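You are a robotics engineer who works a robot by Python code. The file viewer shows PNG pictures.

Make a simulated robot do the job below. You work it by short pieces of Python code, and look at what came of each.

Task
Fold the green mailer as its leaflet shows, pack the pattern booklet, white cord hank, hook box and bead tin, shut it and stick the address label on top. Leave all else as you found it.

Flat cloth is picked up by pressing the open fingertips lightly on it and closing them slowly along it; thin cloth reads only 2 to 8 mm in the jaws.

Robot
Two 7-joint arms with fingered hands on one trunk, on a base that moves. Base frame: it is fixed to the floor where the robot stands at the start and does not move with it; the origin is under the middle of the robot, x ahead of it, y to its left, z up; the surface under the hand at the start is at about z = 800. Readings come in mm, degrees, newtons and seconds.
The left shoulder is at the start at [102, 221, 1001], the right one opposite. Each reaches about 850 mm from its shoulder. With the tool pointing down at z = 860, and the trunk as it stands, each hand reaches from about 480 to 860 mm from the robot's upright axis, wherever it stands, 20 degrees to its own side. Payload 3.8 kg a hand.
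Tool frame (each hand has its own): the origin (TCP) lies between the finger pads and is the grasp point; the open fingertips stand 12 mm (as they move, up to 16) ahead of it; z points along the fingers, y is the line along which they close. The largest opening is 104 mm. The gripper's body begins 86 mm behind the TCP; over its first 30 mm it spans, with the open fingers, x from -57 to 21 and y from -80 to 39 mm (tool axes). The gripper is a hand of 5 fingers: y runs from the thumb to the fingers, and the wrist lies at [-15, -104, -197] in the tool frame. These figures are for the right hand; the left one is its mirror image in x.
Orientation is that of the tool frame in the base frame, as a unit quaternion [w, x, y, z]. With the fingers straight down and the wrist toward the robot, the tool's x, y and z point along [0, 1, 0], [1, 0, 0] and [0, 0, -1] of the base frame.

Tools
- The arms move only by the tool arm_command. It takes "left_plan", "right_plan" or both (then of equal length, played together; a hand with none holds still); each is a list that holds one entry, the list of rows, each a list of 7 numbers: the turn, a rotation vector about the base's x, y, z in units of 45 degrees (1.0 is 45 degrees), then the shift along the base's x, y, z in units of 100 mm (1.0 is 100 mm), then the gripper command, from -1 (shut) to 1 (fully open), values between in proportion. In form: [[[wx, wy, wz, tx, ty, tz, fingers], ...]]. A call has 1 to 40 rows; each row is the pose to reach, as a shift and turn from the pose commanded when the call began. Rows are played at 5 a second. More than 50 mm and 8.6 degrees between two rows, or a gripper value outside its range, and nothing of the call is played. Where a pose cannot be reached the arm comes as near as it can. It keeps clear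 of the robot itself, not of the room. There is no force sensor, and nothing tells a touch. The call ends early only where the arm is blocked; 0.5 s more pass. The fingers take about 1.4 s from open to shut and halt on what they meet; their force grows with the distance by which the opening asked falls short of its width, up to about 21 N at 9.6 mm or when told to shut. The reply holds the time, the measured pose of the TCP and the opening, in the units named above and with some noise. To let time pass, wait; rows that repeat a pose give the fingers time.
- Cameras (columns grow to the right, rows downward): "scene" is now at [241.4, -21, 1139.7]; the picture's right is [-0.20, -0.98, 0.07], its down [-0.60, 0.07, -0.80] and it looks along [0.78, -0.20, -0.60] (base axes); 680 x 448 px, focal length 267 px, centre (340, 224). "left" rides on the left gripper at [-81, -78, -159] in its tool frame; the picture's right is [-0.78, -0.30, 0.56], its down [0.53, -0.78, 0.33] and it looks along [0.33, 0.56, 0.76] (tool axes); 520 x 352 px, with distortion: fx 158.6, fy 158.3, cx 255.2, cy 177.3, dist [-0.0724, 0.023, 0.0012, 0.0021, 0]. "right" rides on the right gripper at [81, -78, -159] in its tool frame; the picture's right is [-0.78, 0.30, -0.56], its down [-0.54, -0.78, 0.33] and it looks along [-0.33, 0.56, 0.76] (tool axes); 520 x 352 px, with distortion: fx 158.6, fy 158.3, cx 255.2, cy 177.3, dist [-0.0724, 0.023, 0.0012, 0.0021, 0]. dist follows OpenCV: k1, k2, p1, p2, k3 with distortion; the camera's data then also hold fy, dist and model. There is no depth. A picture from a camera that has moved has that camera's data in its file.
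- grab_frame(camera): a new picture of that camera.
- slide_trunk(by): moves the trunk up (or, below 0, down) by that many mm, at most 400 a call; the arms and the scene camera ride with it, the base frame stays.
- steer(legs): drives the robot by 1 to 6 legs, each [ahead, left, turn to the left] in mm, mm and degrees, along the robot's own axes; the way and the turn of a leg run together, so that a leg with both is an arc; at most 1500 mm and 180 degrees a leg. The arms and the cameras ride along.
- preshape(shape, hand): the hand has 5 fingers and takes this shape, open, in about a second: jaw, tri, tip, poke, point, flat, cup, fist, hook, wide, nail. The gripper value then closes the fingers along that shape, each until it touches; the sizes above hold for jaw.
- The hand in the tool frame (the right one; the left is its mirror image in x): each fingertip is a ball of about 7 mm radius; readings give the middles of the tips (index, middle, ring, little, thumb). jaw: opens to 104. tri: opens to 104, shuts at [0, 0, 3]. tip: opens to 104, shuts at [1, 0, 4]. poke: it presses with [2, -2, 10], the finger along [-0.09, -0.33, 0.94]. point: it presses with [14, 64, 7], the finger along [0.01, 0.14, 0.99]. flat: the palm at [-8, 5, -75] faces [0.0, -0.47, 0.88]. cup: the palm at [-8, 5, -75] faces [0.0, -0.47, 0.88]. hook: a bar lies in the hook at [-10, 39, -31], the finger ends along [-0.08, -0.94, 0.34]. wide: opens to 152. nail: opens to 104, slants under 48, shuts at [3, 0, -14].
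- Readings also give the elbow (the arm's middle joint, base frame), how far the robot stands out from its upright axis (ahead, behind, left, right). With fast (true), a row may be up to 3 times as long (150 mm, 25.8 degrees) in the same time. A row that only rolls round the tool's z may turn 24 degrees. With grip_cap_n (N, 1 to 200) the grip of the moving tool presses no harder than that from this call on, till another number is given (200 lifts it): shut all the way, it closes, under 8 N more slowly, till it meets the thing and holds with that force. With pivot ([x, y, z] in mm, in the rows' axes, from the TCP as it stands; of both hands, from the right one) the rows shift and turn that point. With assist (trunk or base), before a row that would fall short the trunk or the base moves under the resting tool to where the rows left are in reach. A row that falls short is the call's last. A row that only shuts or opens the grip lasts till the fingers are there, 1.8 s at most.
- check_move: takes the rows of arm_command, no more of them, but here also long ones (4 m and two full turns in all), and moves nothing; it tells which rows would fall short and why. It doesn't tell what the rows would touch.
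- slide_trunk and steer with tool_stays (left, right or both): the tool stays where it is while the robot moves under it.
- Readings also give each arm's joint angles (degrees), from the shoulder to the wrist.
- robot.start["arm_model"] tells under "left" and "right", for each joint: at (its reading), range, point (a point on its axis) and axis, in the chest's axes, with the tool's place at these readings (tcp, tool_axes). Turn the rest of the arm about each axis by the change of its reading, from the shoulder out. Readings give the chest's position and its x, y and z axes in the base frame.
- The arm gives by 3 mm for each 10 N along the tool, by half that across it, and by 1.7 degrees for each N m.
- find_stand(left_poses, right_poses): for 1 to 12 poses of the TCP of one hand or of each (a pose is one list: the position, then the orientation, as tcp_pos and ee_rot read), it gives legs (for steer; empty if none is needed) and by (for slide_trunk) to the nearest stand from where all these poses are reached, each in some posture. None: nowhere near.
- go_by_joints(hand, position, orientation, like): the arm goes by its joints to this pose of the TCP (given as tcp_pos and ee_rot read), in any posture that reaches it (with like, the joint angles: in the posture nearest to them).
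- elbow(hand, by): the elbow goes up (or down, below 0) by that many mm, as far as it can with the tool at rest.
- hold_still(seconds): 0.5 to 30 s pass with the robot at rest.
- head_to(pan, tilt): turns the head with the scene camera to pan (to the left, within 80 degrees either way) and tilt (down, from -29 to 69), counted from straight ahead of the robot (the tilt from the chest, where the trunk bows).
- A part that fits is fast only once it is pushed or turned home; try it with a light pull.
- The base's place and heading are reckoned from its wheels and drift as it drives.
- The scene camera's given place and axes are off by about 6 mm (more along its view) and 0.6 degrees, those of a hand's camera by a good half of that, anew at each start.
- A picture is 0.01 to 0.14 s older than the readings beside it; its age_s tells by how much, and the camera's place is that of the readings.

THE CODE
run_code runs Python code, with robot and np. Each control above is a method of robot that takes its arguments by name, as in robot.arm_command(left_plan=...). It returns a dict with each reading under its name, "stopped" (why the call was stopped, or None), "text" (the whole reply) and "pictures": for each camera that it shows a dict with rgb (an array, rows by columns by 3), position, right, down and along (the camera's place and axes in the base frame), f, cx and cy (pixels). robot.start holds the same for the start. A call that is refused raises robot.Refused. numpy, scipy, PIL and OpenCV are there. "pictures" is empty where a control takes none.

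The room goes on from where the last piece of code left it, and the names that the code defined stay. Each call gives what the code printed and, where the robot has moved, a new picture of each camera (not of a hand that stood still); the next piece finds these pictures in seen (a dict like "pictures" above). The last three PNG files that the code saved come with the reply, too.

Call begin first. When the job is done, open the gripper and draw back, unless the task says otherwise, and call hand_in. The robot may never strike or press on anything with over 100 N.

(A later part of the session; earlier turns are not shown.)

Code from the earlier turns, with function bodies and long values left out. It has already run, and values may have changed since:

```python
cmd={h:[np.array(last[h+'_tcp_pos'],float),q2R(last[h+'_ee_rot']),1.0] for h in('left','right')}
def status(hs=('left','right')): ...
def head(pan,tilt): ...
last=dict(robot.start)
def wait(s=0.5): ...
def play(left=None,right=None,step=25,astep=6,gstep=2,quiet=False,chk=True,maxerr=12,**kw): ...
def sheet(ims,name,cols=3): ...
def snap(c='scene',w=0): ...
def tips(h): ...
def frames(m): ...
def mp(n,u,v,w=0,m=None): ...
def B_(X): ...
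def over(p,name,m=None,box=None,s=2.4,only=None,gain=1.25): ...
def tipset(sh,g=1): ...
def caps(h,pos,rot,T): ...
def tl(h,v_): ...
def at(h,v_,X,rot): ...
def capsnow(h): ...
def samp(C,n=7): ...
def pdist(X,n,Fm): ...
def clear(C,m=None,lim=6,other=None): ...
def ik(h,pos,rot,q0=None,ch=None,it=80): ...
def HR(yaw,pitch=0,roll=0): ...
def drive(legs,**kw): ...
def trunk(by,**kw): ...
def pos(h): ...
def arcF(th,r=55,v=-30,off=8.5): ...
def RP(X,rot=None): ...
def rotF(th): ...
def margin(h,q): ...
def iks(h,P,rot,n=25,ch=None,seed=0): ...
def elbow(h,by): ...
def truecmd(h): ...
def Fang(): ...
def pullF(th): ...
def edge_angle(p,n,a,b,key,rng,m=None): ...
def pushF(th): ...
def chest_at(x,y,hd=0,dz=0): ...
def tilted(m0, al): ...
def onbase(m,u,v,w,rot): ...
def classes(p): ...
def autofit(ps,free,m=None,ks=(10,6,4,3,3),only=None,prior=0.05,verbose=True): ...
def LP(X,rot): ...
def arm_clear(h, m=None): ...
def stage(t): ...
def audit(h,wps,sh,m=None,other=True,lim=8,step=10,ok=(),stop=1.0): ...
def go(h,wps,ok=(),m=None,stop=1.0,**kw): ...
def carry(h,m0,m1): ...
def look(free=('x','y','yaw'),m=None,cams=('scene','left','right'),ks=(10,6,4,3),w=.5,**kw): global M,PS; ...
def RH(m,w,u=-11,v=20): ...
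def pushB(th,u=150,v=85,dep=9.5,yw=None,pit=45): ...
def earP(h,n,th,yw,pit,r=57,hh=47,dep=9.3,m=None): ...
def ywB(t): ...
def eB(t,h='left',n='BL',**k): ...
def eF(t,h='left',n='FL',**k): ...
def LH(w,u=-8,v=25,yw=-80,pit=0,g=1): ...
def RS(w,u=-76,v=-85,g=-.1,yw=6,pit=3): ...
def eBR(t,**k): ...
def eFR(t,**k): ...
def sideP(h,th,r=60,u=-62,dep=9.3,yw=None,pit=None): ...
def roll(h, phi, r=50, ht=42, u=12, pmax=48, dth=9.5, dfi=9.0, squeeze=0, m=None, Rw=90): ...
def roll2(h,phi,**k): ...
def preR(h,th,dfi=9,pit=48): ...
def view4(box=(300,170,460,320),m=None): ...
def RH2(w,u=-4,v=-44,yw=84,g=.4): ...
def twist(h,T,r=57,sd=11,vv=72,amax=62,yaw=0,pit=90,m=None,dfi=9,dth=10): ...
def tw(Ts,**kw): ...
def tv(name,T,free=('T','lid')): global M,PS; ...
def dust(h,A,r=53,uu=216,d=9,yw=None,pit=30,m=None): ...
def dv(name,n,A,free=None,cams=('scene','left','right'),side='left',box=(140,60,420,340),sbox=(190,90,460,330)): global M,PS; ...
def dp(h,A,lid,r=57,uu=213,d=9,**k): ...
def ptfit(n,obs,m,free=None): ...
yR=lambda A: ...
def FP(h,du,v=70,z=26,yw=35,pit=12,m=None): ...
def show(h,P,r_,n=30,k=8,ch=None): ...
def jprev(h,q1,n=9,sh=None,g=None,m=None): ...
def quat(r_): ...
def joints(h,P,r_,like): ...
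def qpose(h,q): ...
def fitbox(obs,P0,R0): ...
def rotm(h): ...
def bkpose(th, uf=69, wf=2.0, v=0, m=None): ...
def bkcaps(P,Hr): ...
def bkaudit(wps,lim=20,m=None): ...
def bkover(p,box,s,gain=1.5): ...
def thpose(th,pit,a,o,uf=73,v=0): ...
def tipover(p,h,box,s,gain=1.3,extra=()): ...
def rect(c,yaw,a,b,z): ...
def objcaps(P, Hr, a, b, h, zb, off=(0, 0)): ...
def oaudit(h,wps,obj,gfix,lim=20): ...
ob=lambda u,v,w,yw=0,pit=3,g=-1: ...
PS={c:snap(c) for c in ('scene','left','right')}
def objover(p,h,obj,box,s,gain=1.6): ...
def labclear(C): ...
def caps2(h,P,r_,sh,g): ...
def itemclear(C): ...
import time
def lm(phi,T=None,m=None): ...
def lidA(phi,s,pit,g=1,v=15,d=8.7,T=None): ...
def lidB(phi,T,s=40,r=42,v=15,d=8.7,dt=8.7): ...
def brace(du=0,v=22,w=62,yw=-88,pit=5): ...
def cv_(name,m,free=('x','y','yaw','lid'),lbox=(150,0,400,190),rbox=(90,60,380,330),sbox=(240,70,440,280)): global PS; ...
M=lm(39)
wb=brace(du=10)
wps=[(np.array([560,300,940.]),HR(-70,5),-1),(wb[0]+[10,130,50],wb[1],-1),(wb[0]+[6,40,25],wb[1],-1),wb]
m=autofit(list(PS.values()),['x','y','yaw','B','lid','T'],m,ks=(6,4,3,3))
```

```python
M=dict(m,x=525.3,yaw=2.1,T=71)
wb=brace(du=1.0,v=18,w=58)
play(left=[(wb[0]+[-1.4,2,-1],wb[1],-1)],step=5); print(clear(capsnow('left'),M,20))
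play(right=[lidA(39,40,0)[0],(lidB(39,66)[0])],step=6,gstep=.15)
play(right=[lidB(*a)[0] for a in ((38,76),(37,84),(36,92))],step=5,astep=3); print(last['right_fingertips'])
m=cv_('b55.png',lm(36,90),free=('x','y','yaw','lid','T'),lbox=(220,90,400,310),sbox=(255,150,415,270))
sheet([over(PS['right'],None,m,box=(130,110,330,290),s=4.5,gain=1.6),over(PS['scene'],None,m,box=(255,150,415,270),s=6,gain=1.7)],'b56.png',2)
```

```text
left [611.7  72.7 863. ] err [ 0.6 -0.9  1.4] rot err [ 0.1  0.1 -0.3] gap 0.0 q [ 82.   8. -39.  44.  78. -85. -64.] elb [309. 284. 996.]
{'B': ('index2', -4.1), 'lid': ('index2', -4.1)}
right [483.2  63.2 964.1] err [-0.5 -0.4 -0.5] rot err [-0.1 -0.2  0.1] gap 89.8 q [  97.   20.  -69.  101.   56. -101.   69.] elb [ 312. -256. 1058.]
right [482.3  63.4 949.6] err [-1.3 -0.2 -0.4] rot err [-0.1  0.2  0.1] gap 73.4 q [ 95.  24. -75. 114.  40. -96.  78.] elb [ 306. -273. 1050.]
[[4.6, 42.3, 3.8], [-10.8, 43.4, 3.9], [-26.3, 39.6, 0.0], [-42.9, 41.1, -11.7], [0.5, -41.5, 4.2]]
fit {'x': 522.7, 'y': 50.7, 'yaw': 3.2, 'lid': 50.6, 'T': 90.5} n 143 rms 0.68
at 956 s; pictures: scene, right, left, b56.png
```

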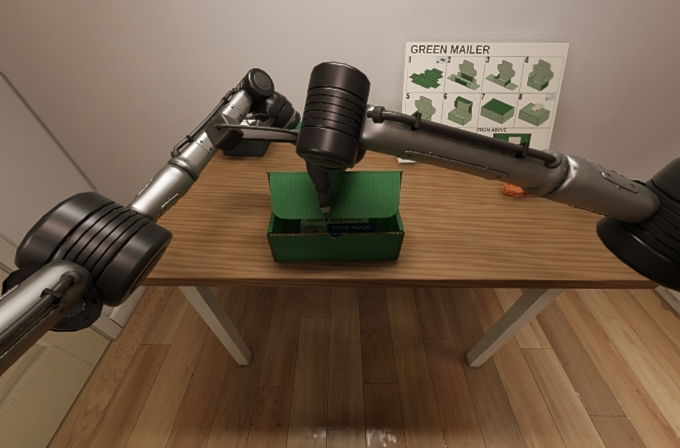

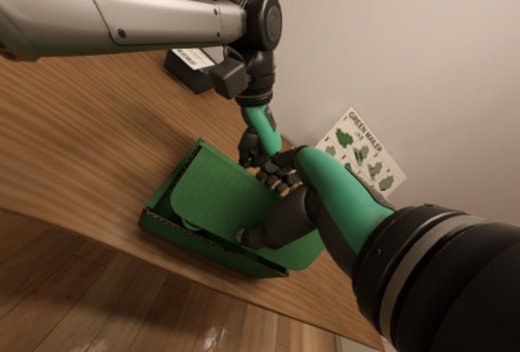

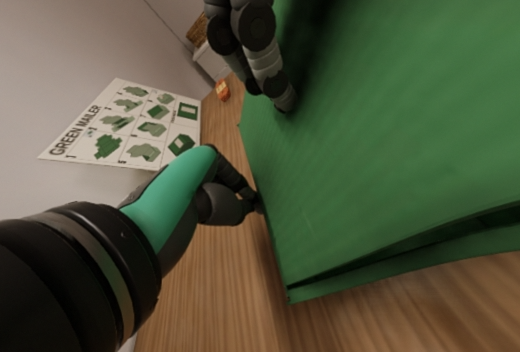

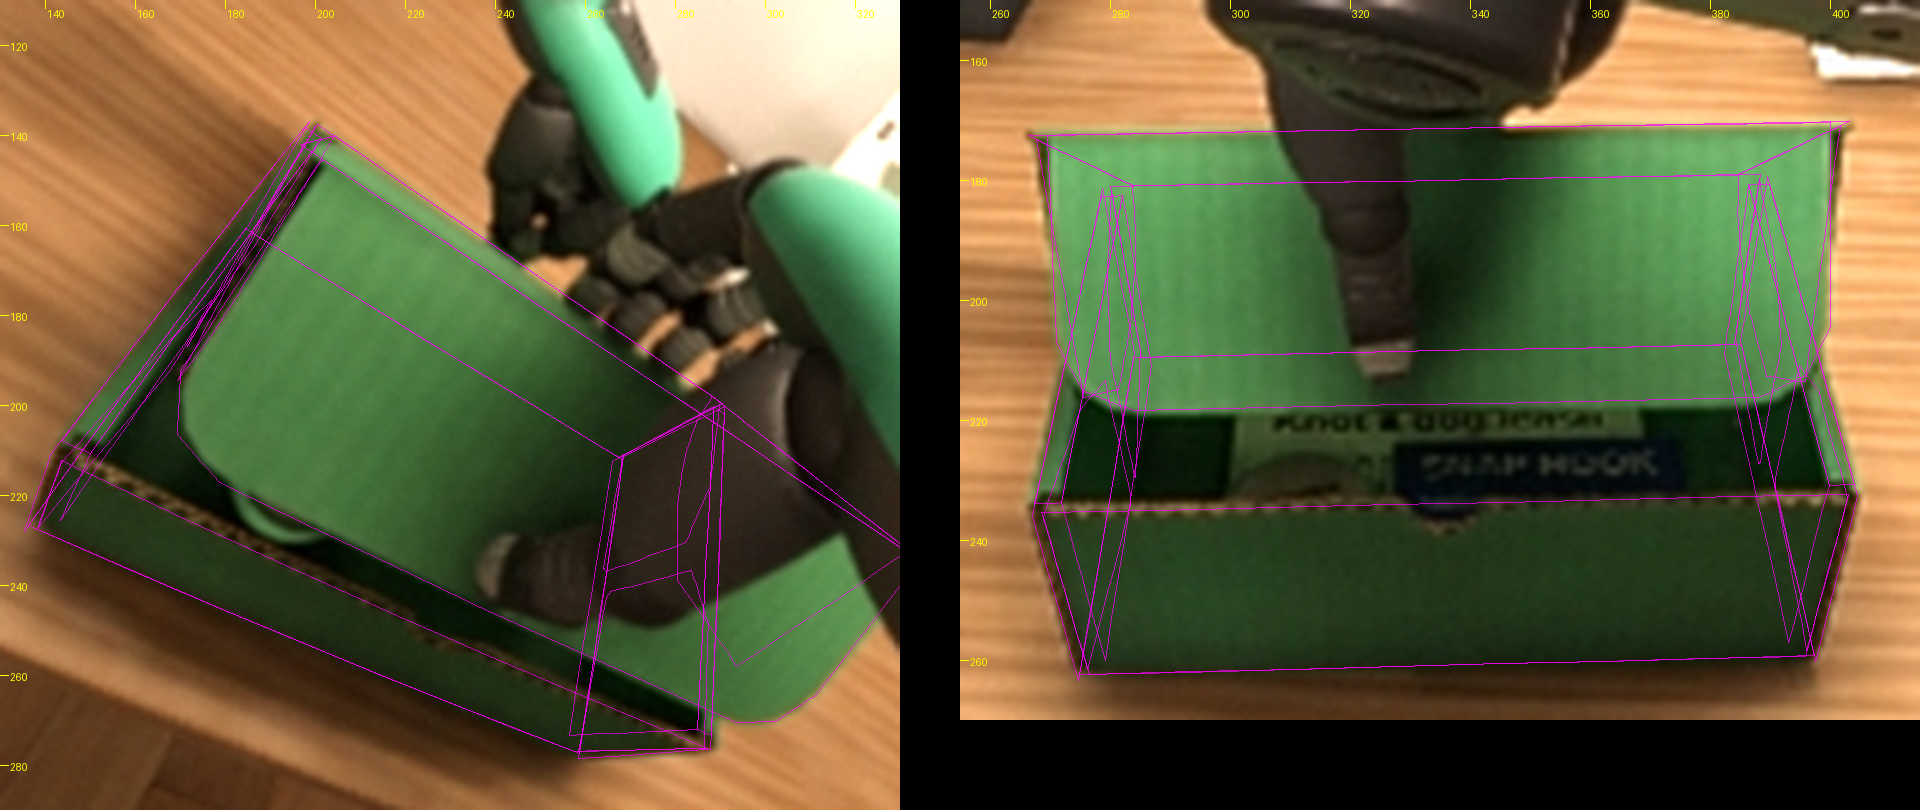

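```python
wait(.5); status(); print(cmd['right'][2],last['right_fingertips'],last['left_fingertips'])
print(clear(capsnow('right'),m,10),clear(capsnow('left'),m,10))
for n,i in (('lid',1),('T',4)):
    A_,t_=frames(m)[n]; print(n,A_.T@(tips('right')[i]-t_))
print(B_(mp('T',378.5,0,0,m)),B_(mp('F',-155.8,0,0,m)))
```

```text
left [612.5  73.  863.2] err [ 1.4 -0.6  1.6] rot err [ 0.1  0.1 -0.3] gap 0.0 q [ 82.   8. -39.  44.  78. -85. -64.] elb [306. 282. 999.]
right [482.6  63.4 949.5] err [-1.  -0.2 -0.5] rot err [-0.1  0.4  0. ] gap 68.9 q [ 95.  24. -75. 113.  40. -96.  78.] elb [ 306. -273. 1050.]
0.05500746303347226 [[5.5, 40.9, 4.0], [-11.3, 40.6, 4.3], [-27.0, 38.3, -0.9], [-42.5, 38.2, -12.5], [1.0, -38.8, 3.6]] [[-4.1, -8.2, -0.2], [9.5, -1.5, -56.9], [25.8, -4.7, -66.5], [37.0, -5.7, -69.9], [5.5, 6.4, -1.2]]
{'lid': ('middle2', -3.5), 'T': ('thumb2', -4.3)} {'B': ('index2', -0.3), 'lid': ('index2', -0.3)}
lid [260.9   2.8  -4.6]
T [363.1  16.6  -5. ]
[-85.4  -0.9 923.7] [-81.6  -0.8 881. ]
at 956 s; pictures: scene
```

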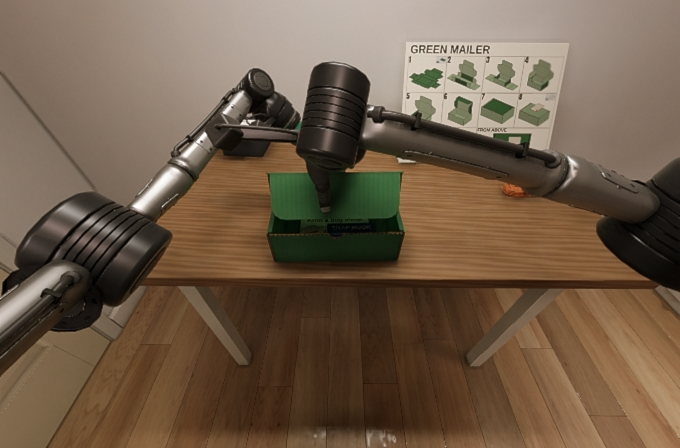

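```python
M=dict(M,x=523.5,y=50.3,yaw=2.7); g0=cmd['right'][2]
def lidC(phi,T,s,r,**k):
    wp,mm=lidB(phi,T,s=s,r=r,**k); print(phi,T,'o',round(7+(wp[2]+1)*26.3,1),wp[0].round(1),clear(caps('right',wp[0],wp[1],tipset('jaw',wp[2])),mm,8)); return (wp[0],wp[1],g0)
seq=[lidC(37,95,50,53),lidC(35,101,55,51),lidC(33,107,58,50)]
play(right=seq,step=4,astep=3); wait(.5); print(last['right_fingertips'])
m=cv_('b55.png',lm(35,104),free=('x','y','yaw','lid','T'),lbox=(220,90,400,310),sbox=(255,150,415,270))
sheet([over(PS['right'],None,m,box=(130,110,330,290),s=4.5,gain=1.6),over(PS['scene'],None,m,box=(255,150,415,270),s=6,gain=1.7)],'b56.png',2)
def rep(m):
    print('tip',mp('T',378.5,0,0,m).round(1),'Ftop',mp('F',-155.8,0,0,m).round(1))
    for n,i in (('lid',1),('T',4)):
        A_,t_=frames(m)[n]; print(n,(A_.T@(tips('right')[i]-t_)).round(1))
rep(m); status()
```

```text
37 95 o 41.2 [484.7  63.5 943.5] {'lid': ('middle2', 0.5), 'T': ('thumb2', -0.0)}
35 101 o 40.5 [487.3  63.6 937.3] {'lid': ('middle2', 0.5), 'T': ('thumb2', -0.1)}
33 107 o 39.2 [489.2  63.7 931.6] {'lid': ('middle2', 0.5), 'T': ('thumb2', -0.2)}
right [487.   63.9 933.4] err [-2.2  0.2  1.8] rot err [-0.4 -0.3  0. ] gap 58.2 q [ 93.  26. -79. 116.  32. -94.  80.] elb [ 301. -281. 1041.]
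[[4.9, 35.7, 3.7], [-10.6, 37.7, 4.6], [-28.0, 34.4, 0.1], [-43.0, 34.7, -12.2], [-0.4, -36.1, 3.0]]
fit {'x': 522.1, 'y': 51.0, 'yaw': 3.3, 'lid': 57.1, 'T': 101.8} n 135 rms 0.67
tip [448.2  46.7 898.6] Ftop [443.2  46.4 881. ]
lid [252.3   3.4  -5.1]
T [356.   14.7  -2.7]
left [611.8  72.9 863.5] err [ 0.7 -0.7  1.9] rot err [ 0.1  0.1 -0.3] gap 0.0 q [ 82.   8. -39.  44.  78. -85. -64.] elb [ 307.  284. 1000.]
right [487.1  63.9 933.3] err [-2.1  0.2  1.7] rot err [-0.4 -0.3  0. ] gap 57.7 q [ 93.  26. -79. 116.  32. -94.  80.] elb [ 300. -281. 1041.]
at 959 s; pictures: scene, right, b56.png
```

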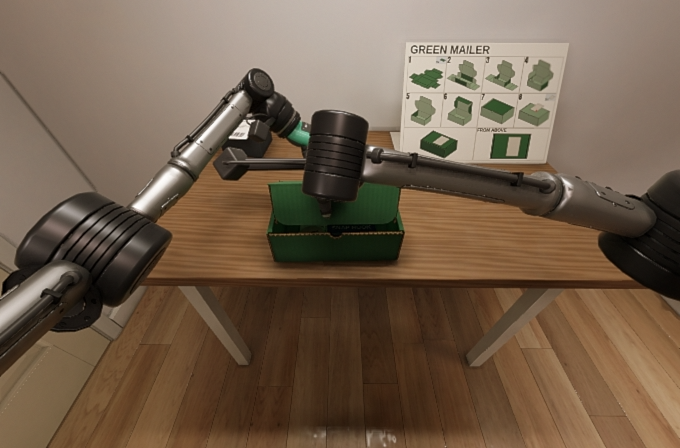

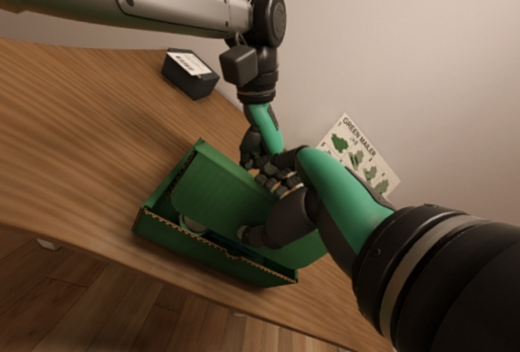

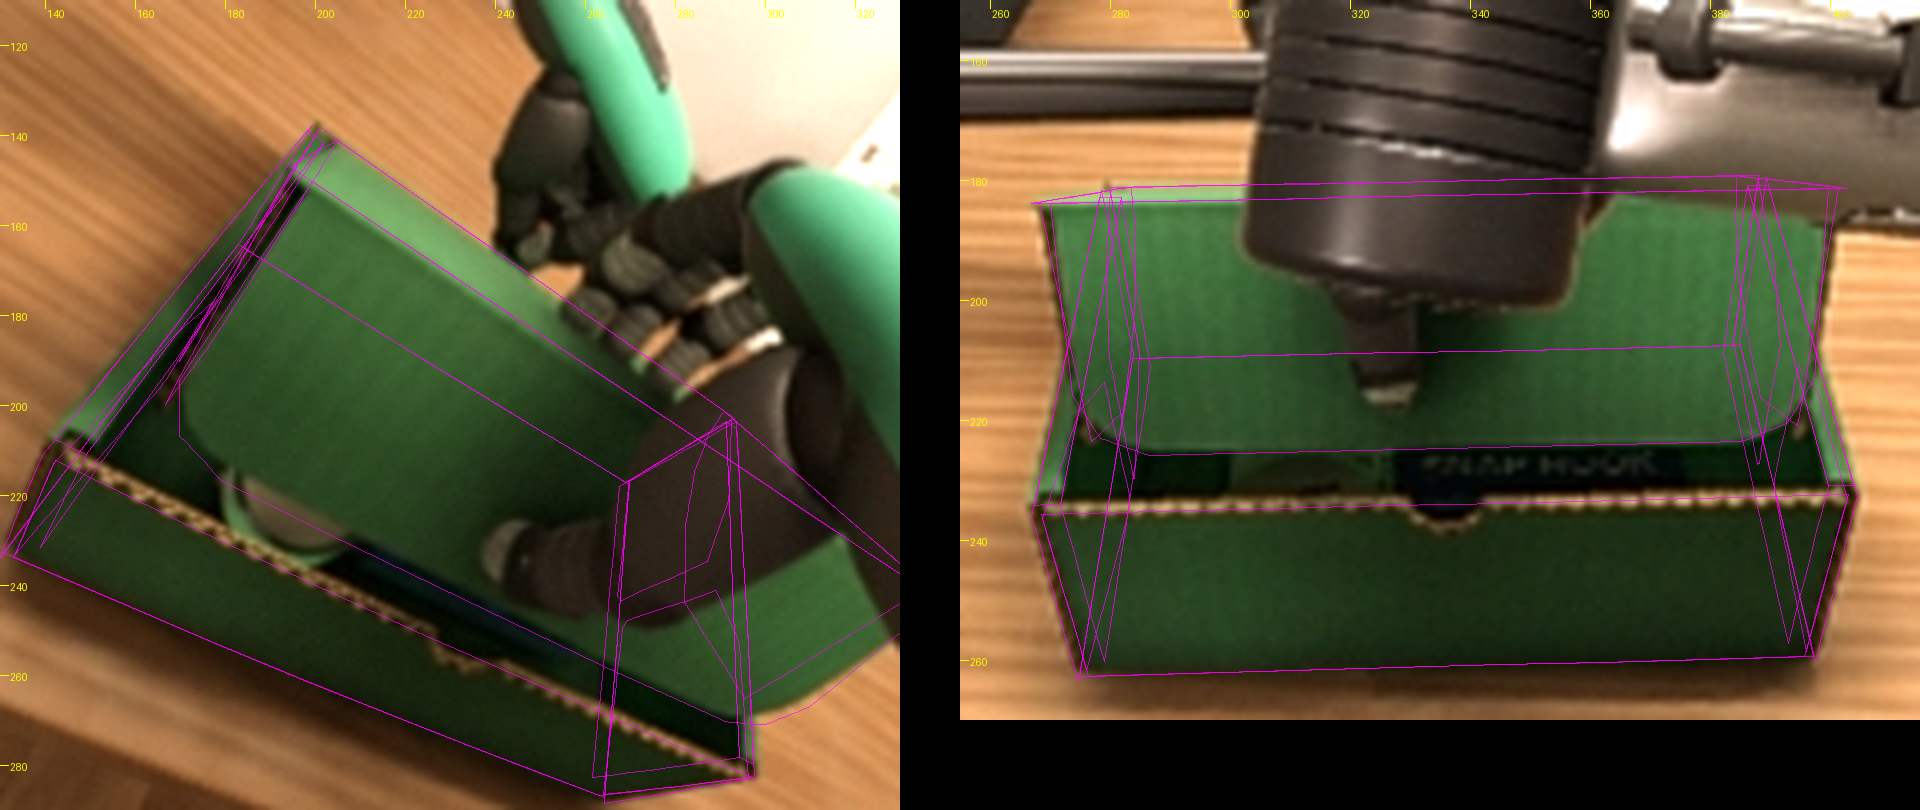

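```python
seq=[lidC(30,106.5,58,49.5),lidC(27,106,58,49),lidC(24,105,58,48)]
play(right=seq,step=4,astep=3); wait(.5); print(last['right_fingertips'])
m=cv_('b55.png',lm(25,106),free=('x','y','yaw','lid'),lbox=(220,90,400,310),sbox=(255,150,415,270))
sheet([over(PS['right'],None,0,box=(130,110,330,290),s=4.5,gain=1.8),over(PS['scene'],None,0,box=(255,150,415,270),s=6,gain=1.8)],'b56.png',2)
rep(m); status()
```

```text
30 106.5 o 39.3 [486.6  63.6 926.1] {'lid': ('middle2', 0.5), 'T': ('thumb2', -0.2)}
27 106 o 39.3 [484.2  63.5 920.4] {'lid': ('middle2', 0.5), 'T': ('thumb2', -0.2)}
24 105 o 39.4 [482.1  63.4 914.9] {'F': ('thumb2', 6.9), 'lid': ('middle2', 0.5), 'T': ('thumb2', -0.2)}
right [482.   63.5 915.9] err [-0.1  0.1  1. ] rot err [-0.  -0.1 -0.1] gap 56.9 q [ 92.  27. -84. 121.  22. -93.  86.] elb [ 299. -289. 1030.]
[[6.0, 34.5, 3.6], [-11.2, 35.5, 4.0], [-28.3, 33.0, 0.5], [-42.7, 31.9, -12.1], [-0.6, -35.0, 2.8]]
fit {'x': 523.0, 'y': 50.5, 'yaw': 2.6, 'lid': 67.8} n 184 rms 0.79
tip [453.6  47.3 869.2] Ftop [444.   46.9 881. ]
lid [250.6   3.7  -8. ]
T [349.3  15.3  -6.4]
left [612.   72.9 863.4] err [ 0.9 -0.7  1.8] rot err [ 0.1  0.1 -0.3] gap 0.0 q [ 82.   8. -39.  44.  78. -85. -64.] elb [308. 284. 995.]
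right [482.2  63.5 915.8] err [0.1 0.1 0.9] rot err [-0.1 -0.2 -0.1] gap 56.8 q [ 92.  27. -84. 121.  22. -93.  86.] elb [ 299. -289. 1030.]
at 961 s; pictures: scene, right, b56.png
```

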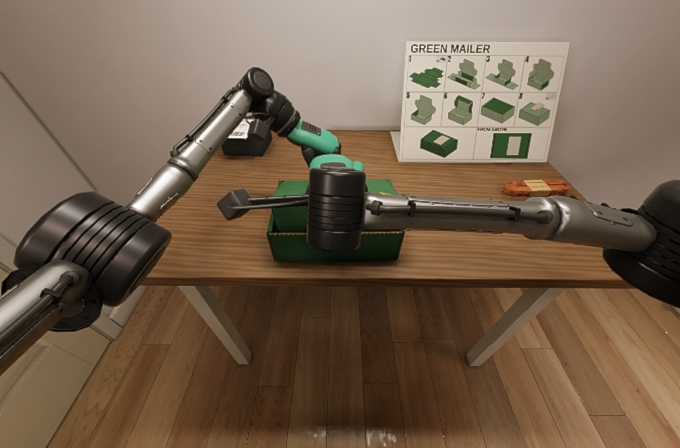

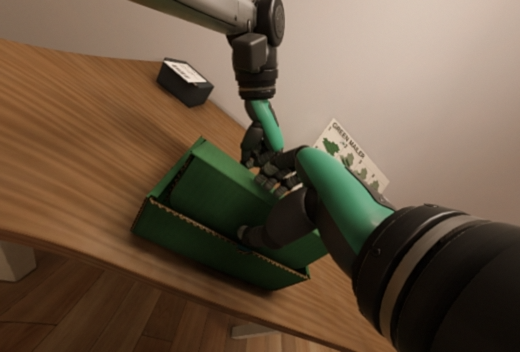

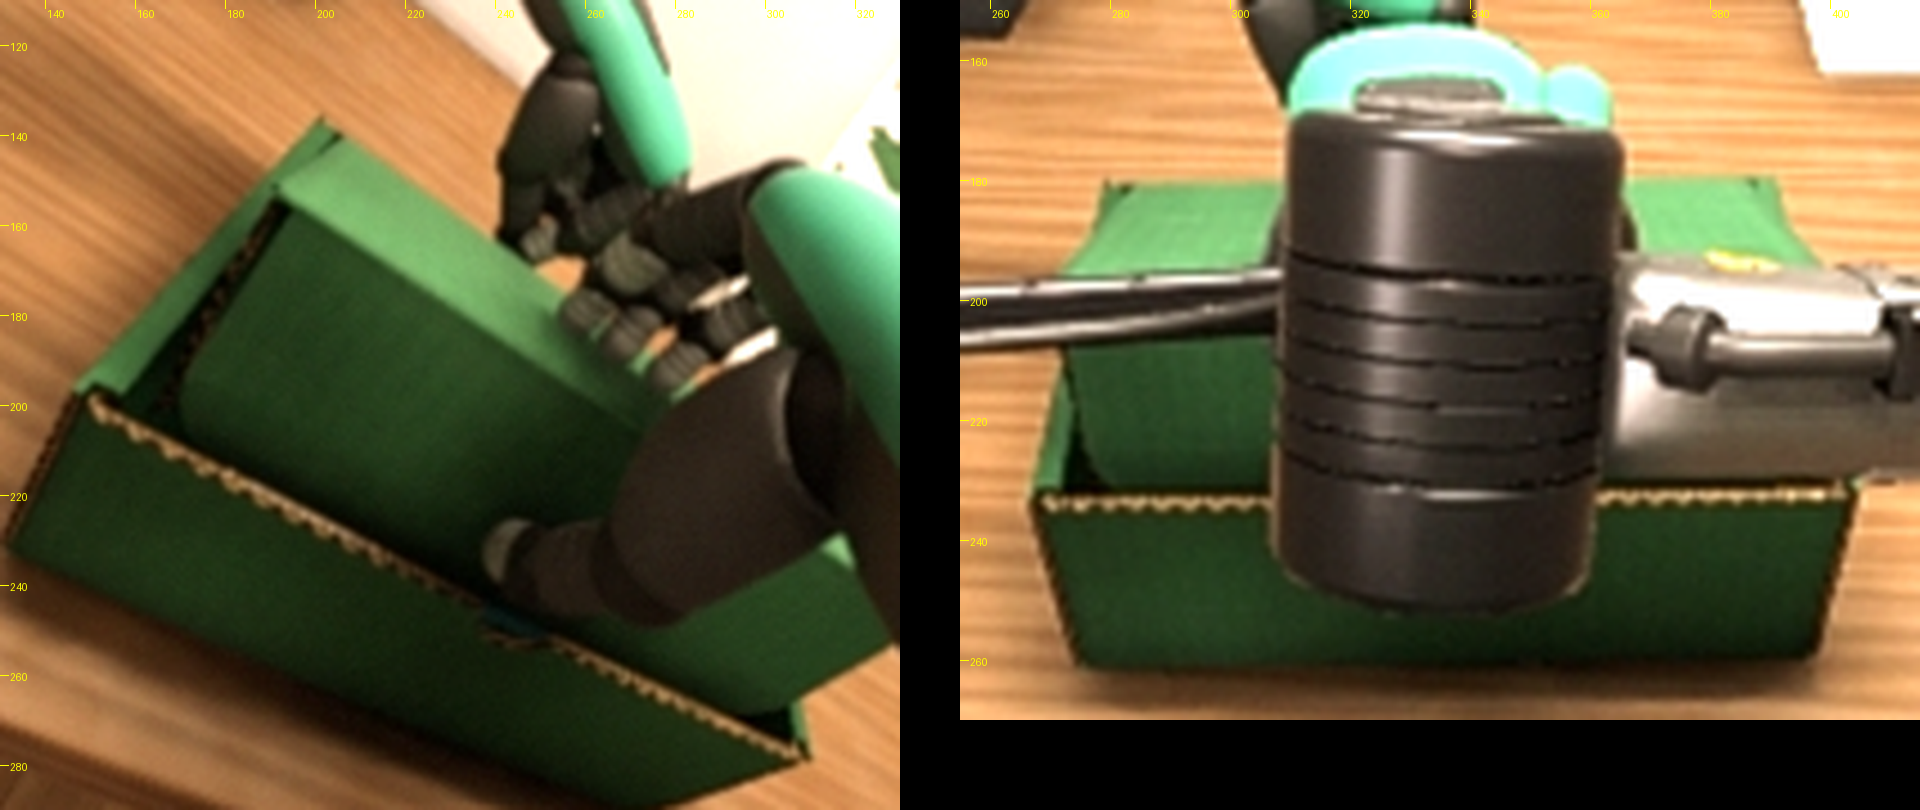

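```python
def lidD(phi,s,pit,d=8.7,v=15):
    wp,mm=lidA(phi,s,pit,g=g0,d=d,v=v,T=np.interp(phi,[0,10,22,28],[88,94,98,100])); c=clear(caps('right',wp[0],wp[1],tipset('jaw',g0)),mm,10); print(phi,s,pit,wp[0].round(),c); return wp
M=dict(M,x=523,y=50.4,yaw=2.6)
pit0=np.degrees(np.arcsin(cmd['right'][1].apply([0,1,0])[2])); print(pit0)
seq=[lidD(22.5,54,26),lidD(21.5,44,21),lidD(20,34,16),lidD(14,32,10),lidD(8,30,6)]
play(right=seq,step=5,astep=3); wait(.5); print(last['right_fingertips'])
m=cv_('b55.png',lm(8,93),free=('x','y','yaw','lid'),lbox=(220,90,400,310),sbox=(255,150,415,270))
sheet([over(PS['right'],None,0,box=(110,90,330,290),s=4.2,gain=1.8),over(PS['scene'],None,m,box=(255,150,415,270),s=6,gain=1.8)],'b56.png',2)
rep(m); status()
```

```text
22.71683177399494
22.5 54 26 [482.  64. 914.] {'F': ('thumb2', 8.1), 'lid': ('middle2', 0.5), 'T': ('thumb2', -8.1)}
21.5 44 21 [471.  63. 919.] {'lid': ('middle2', 0.5), 'T': ('thumb2', 3.5)}
20 34 16 [459.  63. 923.] {'lid': ('middle2', 0.4)}
14 32 10 [453.  62. 916.] {'lid': ('middle2', 0.4)}
8 30 6 [447.  62. 907.] {'lid': ('middle2', 0.4)}
right [447.1  61.5 906.7] err [-0.2 -0.5  0.2] rot err [-0.  -0.4  0.1] gap 53.9 q [ 91.  26. -77. 118.  40. -98.  81.] elb [ 299. -285. 1028.]
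[[6.4, 34.2, 3.3], [-10.3, 32.5, 4.9], [-28.0, 35.4, -0.2], [-43.3, 36.9, -11.9], [0.0, -34.4, 3.2]]
fit {'x': 517.8, 'y': 51.0, 'yaw': 3.0, 'lid': 83.1} n 169 rms 0.97
tip [440.5  46.9 830.3] Ftop [438.8  46.9 881. ]
lid [271.7   3.3  -8.9]
T [311.7  14.4 -33. ]
left [612.3  72.9 863.1] err [ 1.2 -0.7  1.5] rot err [ 0.1  0.1 -0.3] gap 0.0 q [ 82.   8. -39.  44.  78. -85. -64.] elb [307. 283. 999.]
right [446.6  61.5 906.6] err [-0.7 -0.5  0.1] rot err [ 0.  -0.2  0.1] gap 54.8 q [ 91.  26. -77. 118.  40. -98.  81.] elb [ 298. -280. 1029.]
at 967 s; pictures: scene, right, b56.png
```

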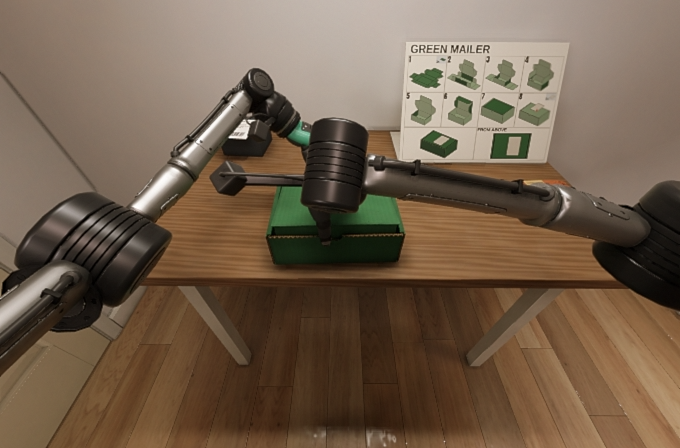

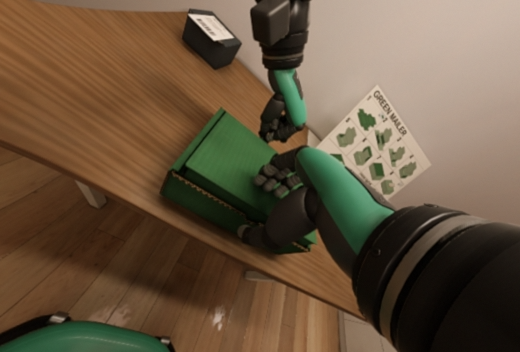

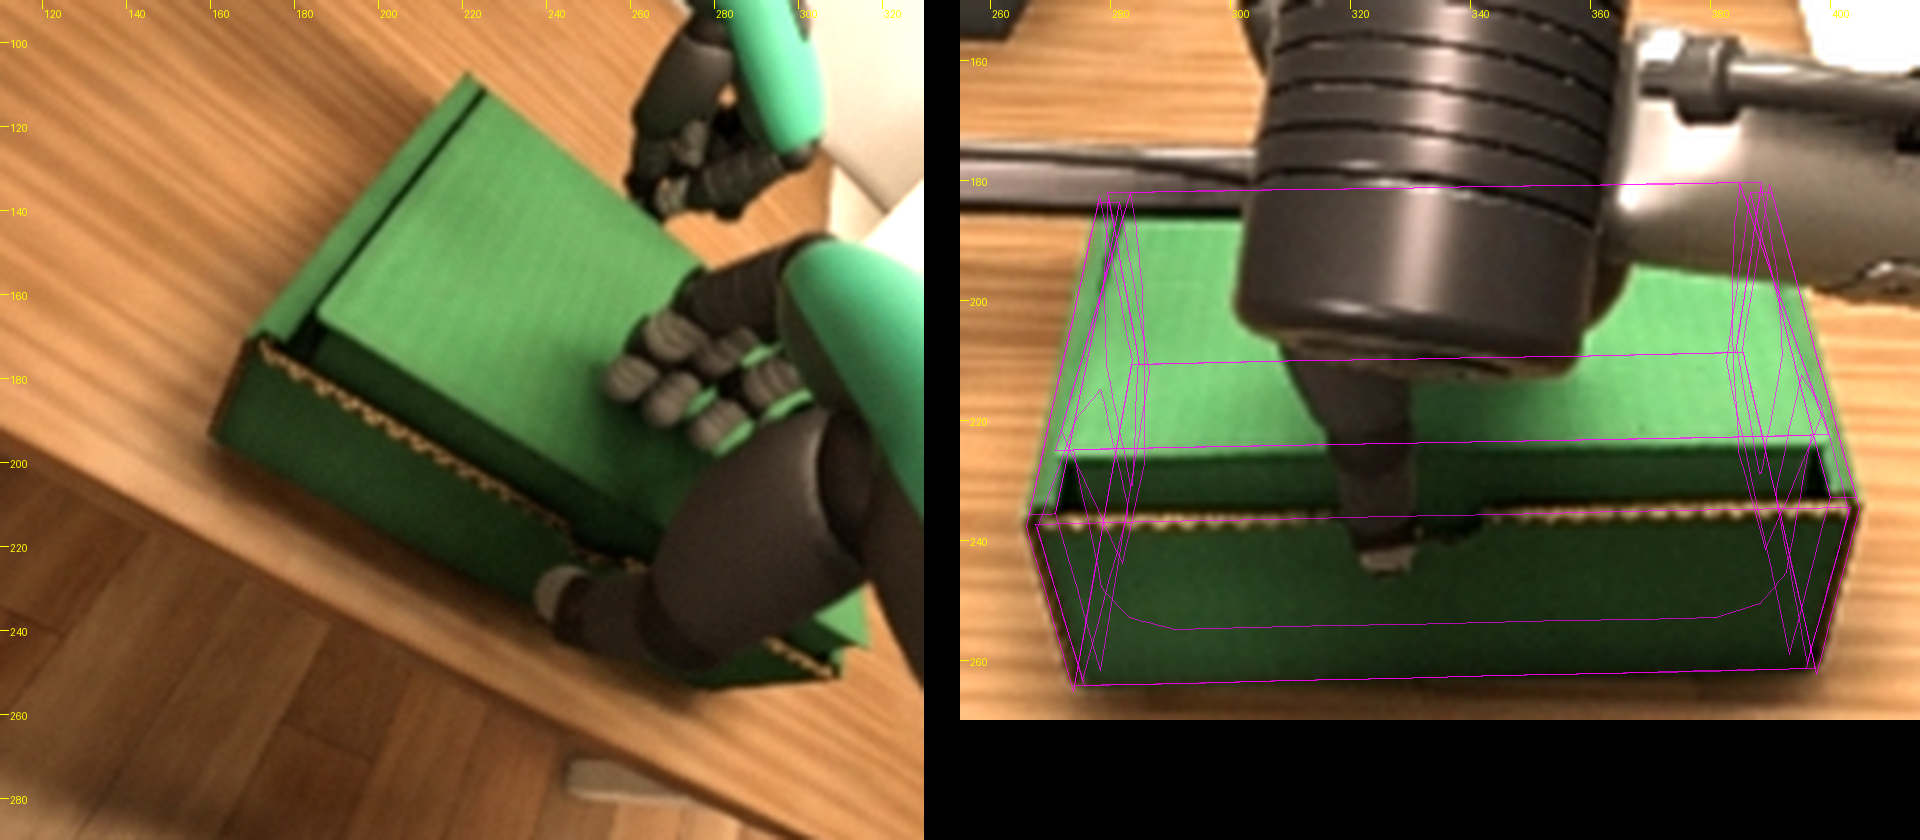

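```python
M=dict(M,x=518,y=51,yaw=2.8)
for phi in (4,1,-1,-2.2):
    play(right=[lidD(phi,30,3)],step=4,astep=3); ez=pos('right')[2]-cmd['right'][0][2]
    if ez>3: print('resists at',phi); break
wait(.6); print(tips('right')[:3,2]); Ap=snap('right')
play(right=[lidD(6,30,3),lidD(12,32,3)],step=4,astep=3); wait(1)
m=cv_('b55.png',lm(1,89),free=('x','y','yaw','lid'),lbox=(220,90,400,310),sbox=(255,150,415,270))
sheet([over(Ap,None,0,box=(130,90,330,270),s=3.4,gain=1.6),over(PS['right'],None,0,box=(130,90,330,270),s=3.4,gain=1.6),over(PS['scene'],None,0,box=(255,150,415,270),s=4.2,gain=1.6)],'b56.png',3)
```

```text
4 30 3 [441.  62. 900.] {'lid': ('middle2', 0.4)}
right [440.5  64.6 899.1] err [-0.3  2.4 -0.9] rot err [-0.4 -0.1 -0.1] gap 54.8 q [ 90.  25. -77. 117.  42. -98.  80.] elb [ 299. -277. 1026.]
1 30 3 [440.  62. 894.] {'lid': ('middle2', 0.4)}
right [439.7  62.7 892.2] err [-0.4  0.5 -1.6] rot err [-0.1 -0.2 -0.3] gap 54.0 q [ 89.  25. -77. 118.  42. -98.  81.] elb [ 295. -280. 1023.]
-1 30 3 [440.  62. 890.] {'lid': ('middle2', 0.4)}
right [438.3  62.  888.7] err [-1.5 -0.2 -0.9] rot err [-0.1 -0.2 -0.2] gap 54.2 q [ 89.  25. -78. 118.  41. -98.  81.] elb [ 296. -278. 1018.]
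-2.2 30 3 [440.  62. 887.] {'lid': ('middle2', 0.4)}
right [438.8  61.8 889. ] err [-0.9 -0.4  2. ] rot err [-0.1 -0.2 -0.2] gap 55.0 q [ 89.  25. -78. 118.  41. -97.  81.] elb [ 298. -280. 1020.]
[888.  887.4 891.7]
6 30 3 [441.  62. 904.] {'lid': ('middle2', 0.4)}
12 32 3 [446.  63. 916.] {'lid': ('middle2', 0.4)}
right [445.8  62.4 915.9] err [-0.5 -0.1 -0.2] rot err [-0.3 -0.  -0.1] gap 54.4 q [ 91.  24. -75. 116.  44. -99.  79.] elb [ 302. -275. 1030.]
fit {'x': 517.2, 'y': 50.5, 'yaw': 3.0, 'lid': 86.4} n 200 rms 0.95
at 982 s; pictures: scene, right
```

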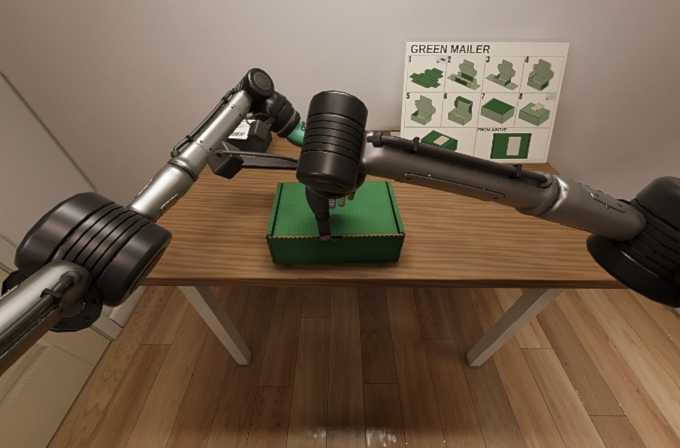

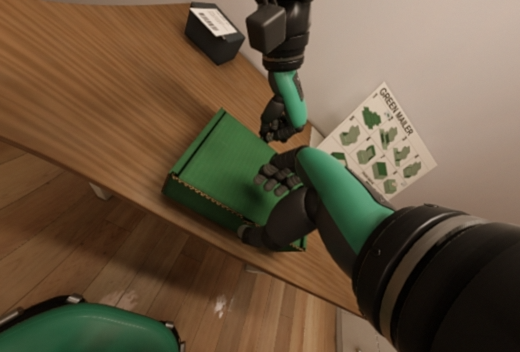

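View /workdir/runs/start0/b56.png

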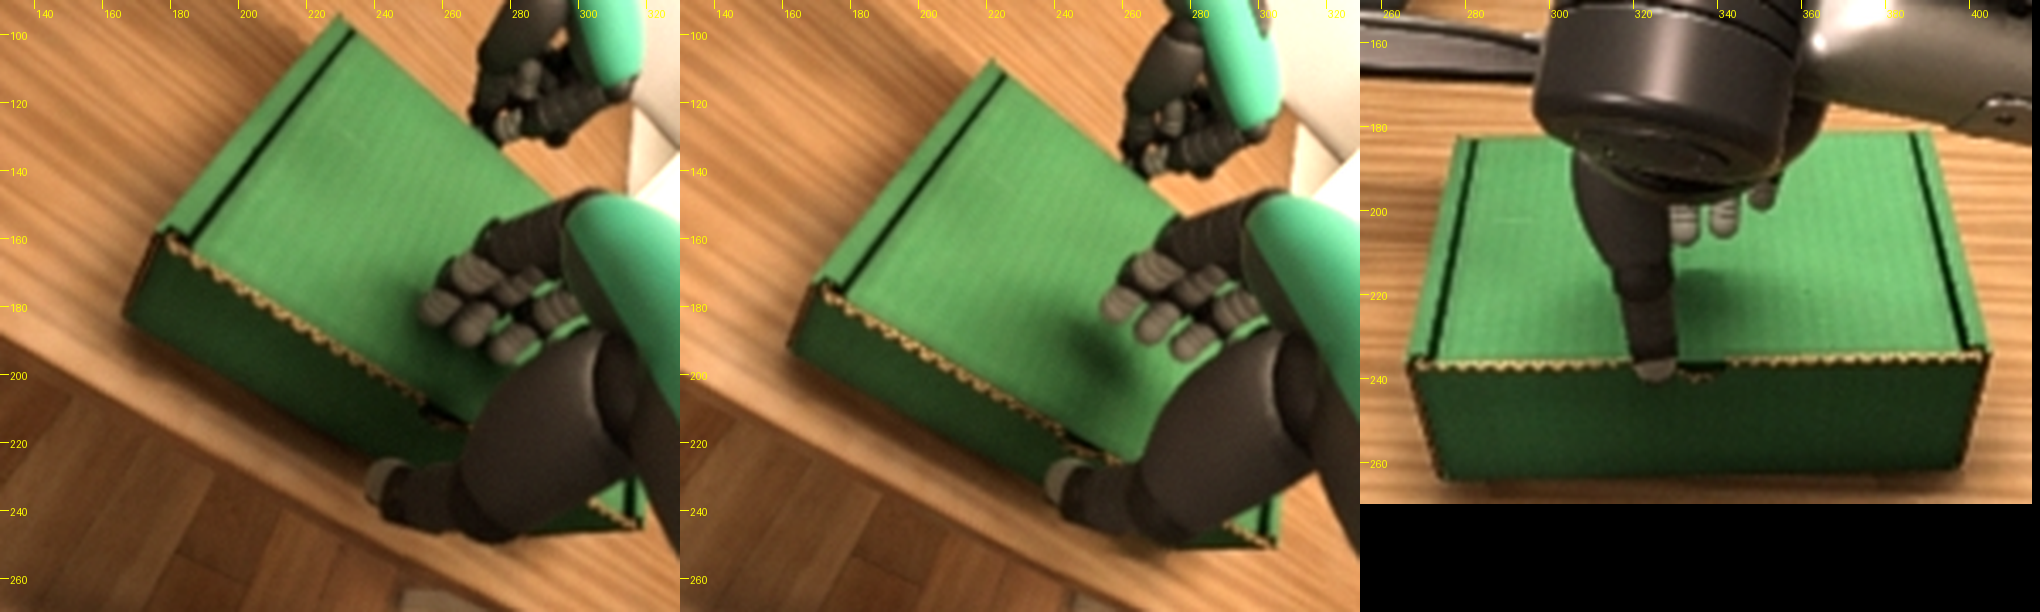

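```python
M=dict(lm(0,89),x=517.5,y=50.7,yaw=2.9)
go('left',[(cmd['left'][0]+[10,20,25],None,-1),(cmd['left'][0]+[5,130,60],None,-1),(np.array([520,290,880.]),HR(-90,35),-1)],ok=('B','lid'))
go('right',[(cmd['right'][0]+[0,0,20],None,g0),(np.array([470,-130,950.]),HR(40,10),g0),(np.array([520,-200,880.]),HR(88,35),g0)])
wait(2); PS={c:snap(c) for c in ('scene','left','right')}
m=autofit(list(PS.values()),['x','y','yaw'],M,only=['base','L','R','F','B'])
sheet([over(PS['left'],None,0,box=(230,40,410,190),s=5,gain=1.6),over(PS['right'],None,0,box=(110,40,290,190),s=5,gain=1.6),over(PS['scene'],None,0,box=(255,160,415,275),s=5.6,gain=1.5),over(PS['scene'],None,m,box=(255,160,415,275),s=5.6,gain=1.5)],'b57.png',2)
```

```text
audit left 30 {}
left [522.5 289.4 884.4] err [ 2.5 -0.6  4.4] rot err [ 0.1 -0.3  0.1] gap 0.0 q [  58.   35.  -12.   60.  108. -102.  -79.] elb [218. 422. 928.]
audit right 34 {}
right [ 518.2 -200.3  879.3] err [-1.8 -0.3 -0.7] rot err [0.2 0.  0.1] gap 54.4 q [ 68.  54. -51.  66. 140. -83. -87.] elb [ 196. -404.  989.]
fit {'x': 518.4, 'y': 51.0, 'yaw': 2.3} n 130 rms 0.9
at 996 s; pictures: scene, right, left, b57.png
```

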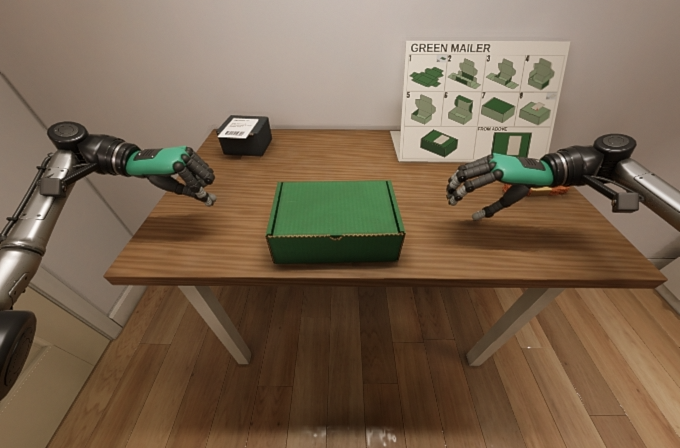

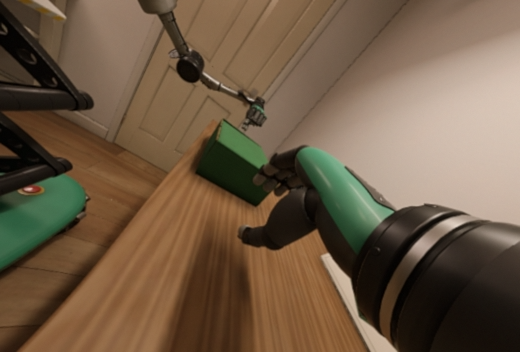

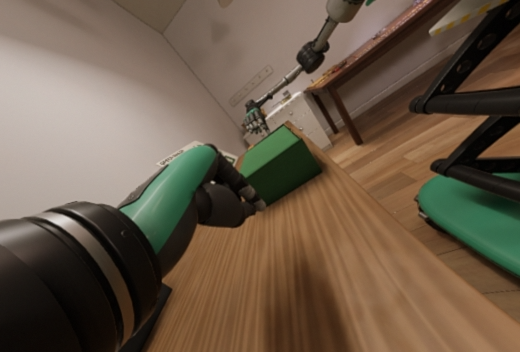

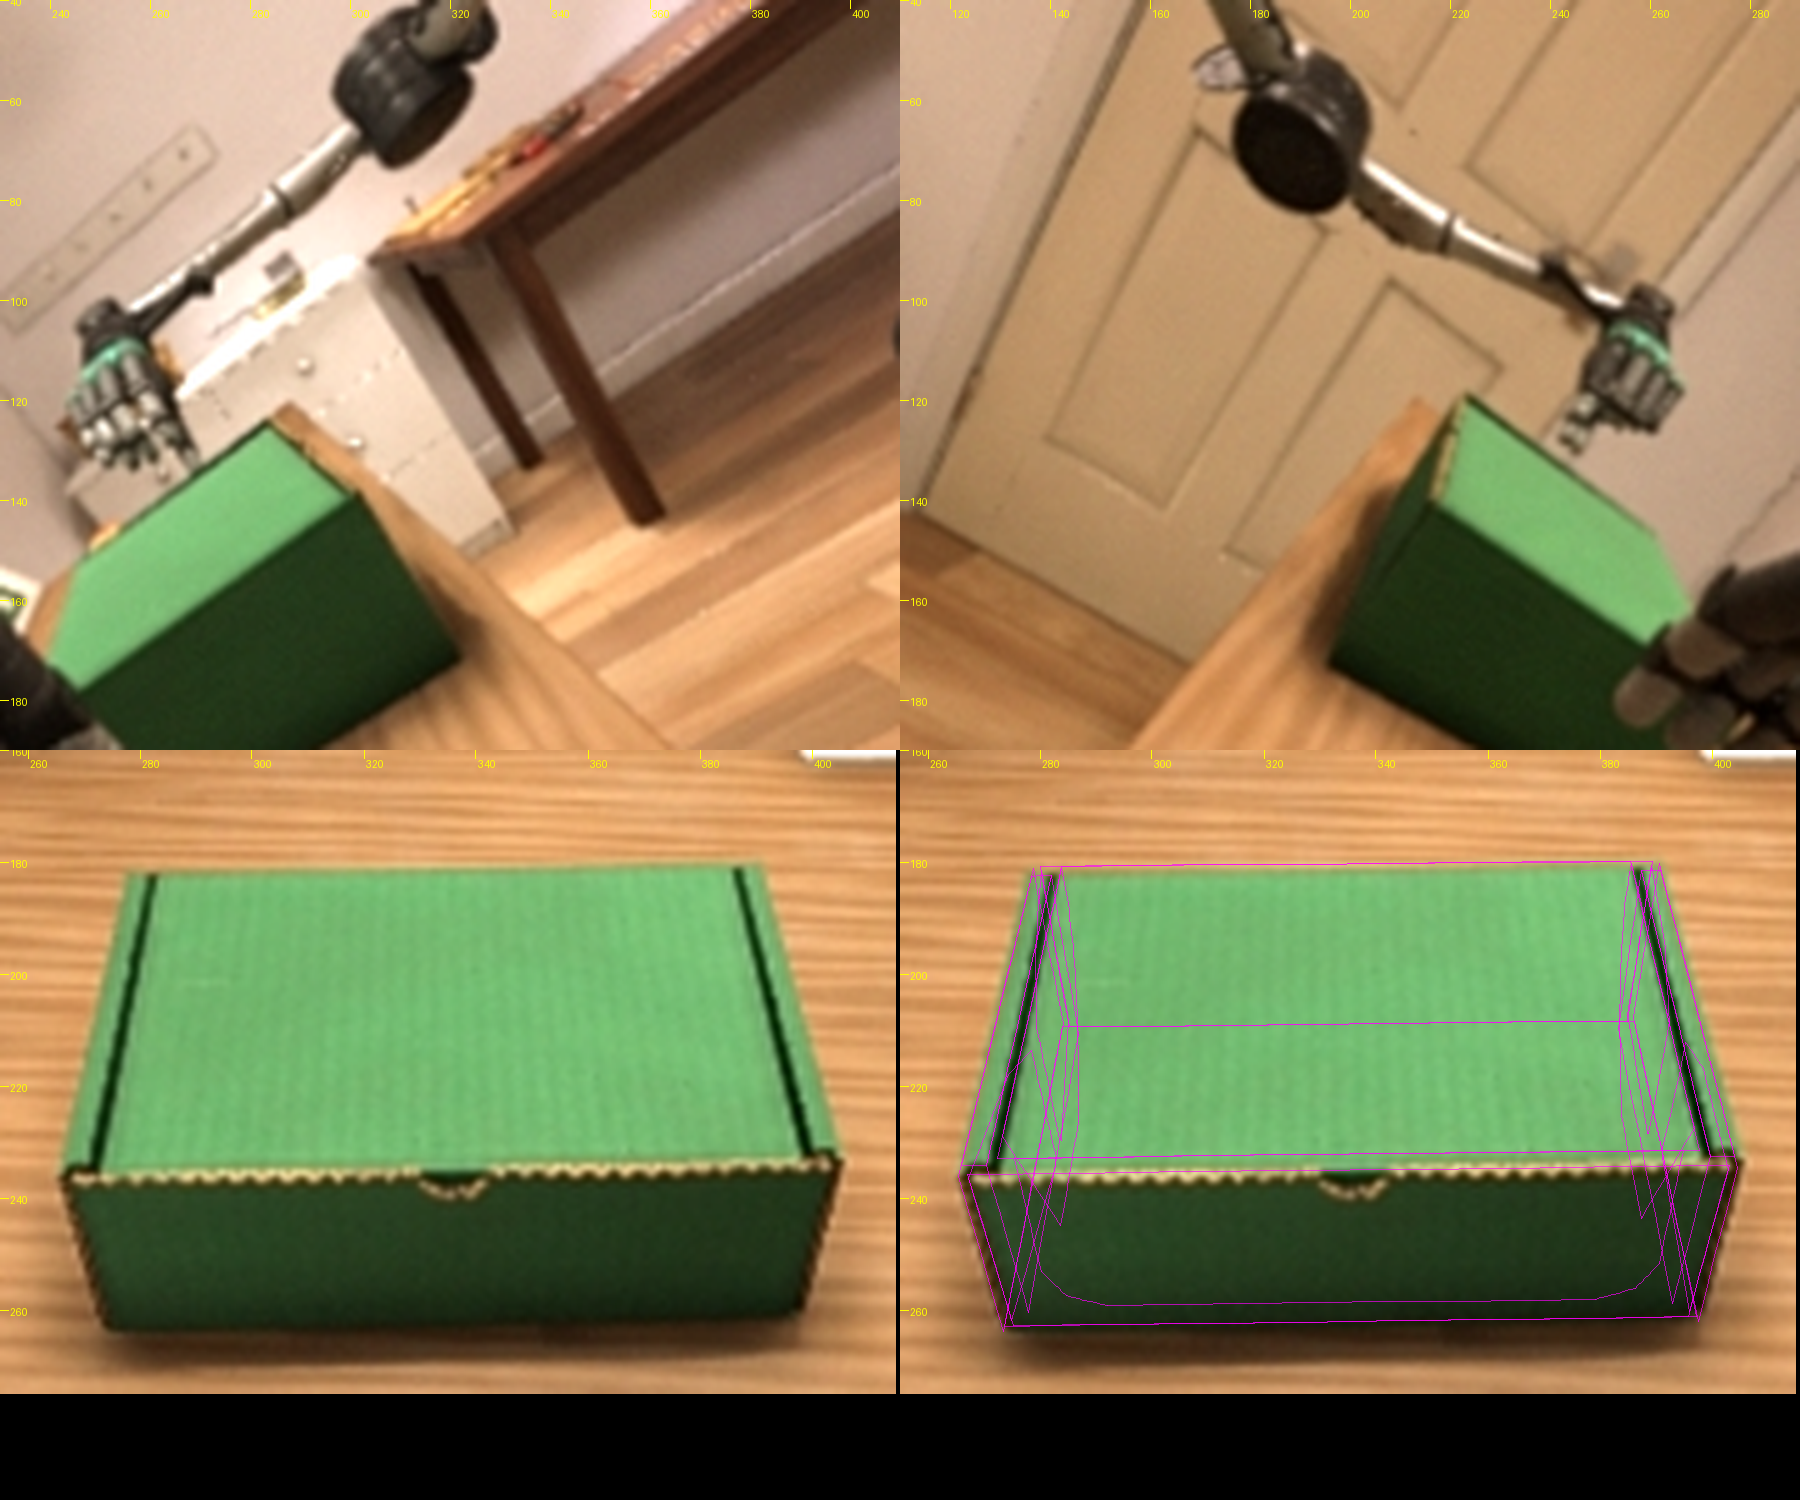

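```python
M=dict(M,x=518.2,y=51,yaw=2.5)
play(left=[(np.array([490,330,960.]),HR(-50,20),-1)],right=[(np.array([500,-260,960.]),HR(30,20),-1)])
drive([[150,0,0]])
go('right',[(np.array([730,-480,905.]),HR(-10,20),-1)])
wait(.6); A=snap('right'); head(-35,25); S=snap('scene',.6)
```

```text
left [489.8 329.4 962.8] err [-0.2 -0.6  2.8] rot err [-0.3  0.2 -0. ] gap 0.0 q [ 36.  56.   3. 105.  95. -75. -32.] elb [117. 501. 941.]
right [ 500.  -260.9  961.4] err [ 0.  -0.9  1.4] rot err [-0.3  0.   0.2] gap 0.0 q [ 69.  91. -50. 116.  97. -38.  -6.] elb [  58. -475. 1082.]
None [] [99.7, 35.8, -0.0]
audit right 24 {}
right [ 727.4 -478.1  908.1] err [-2.6  1.9  3.1] rot err [-0.2  0.1 -0.2] gap 0.0 q [ 64.  83. -51.  91.  62. -37.  28.] elb [ 231. -472. 1058.]
at 1013 s; pictures: scene, right, left
```

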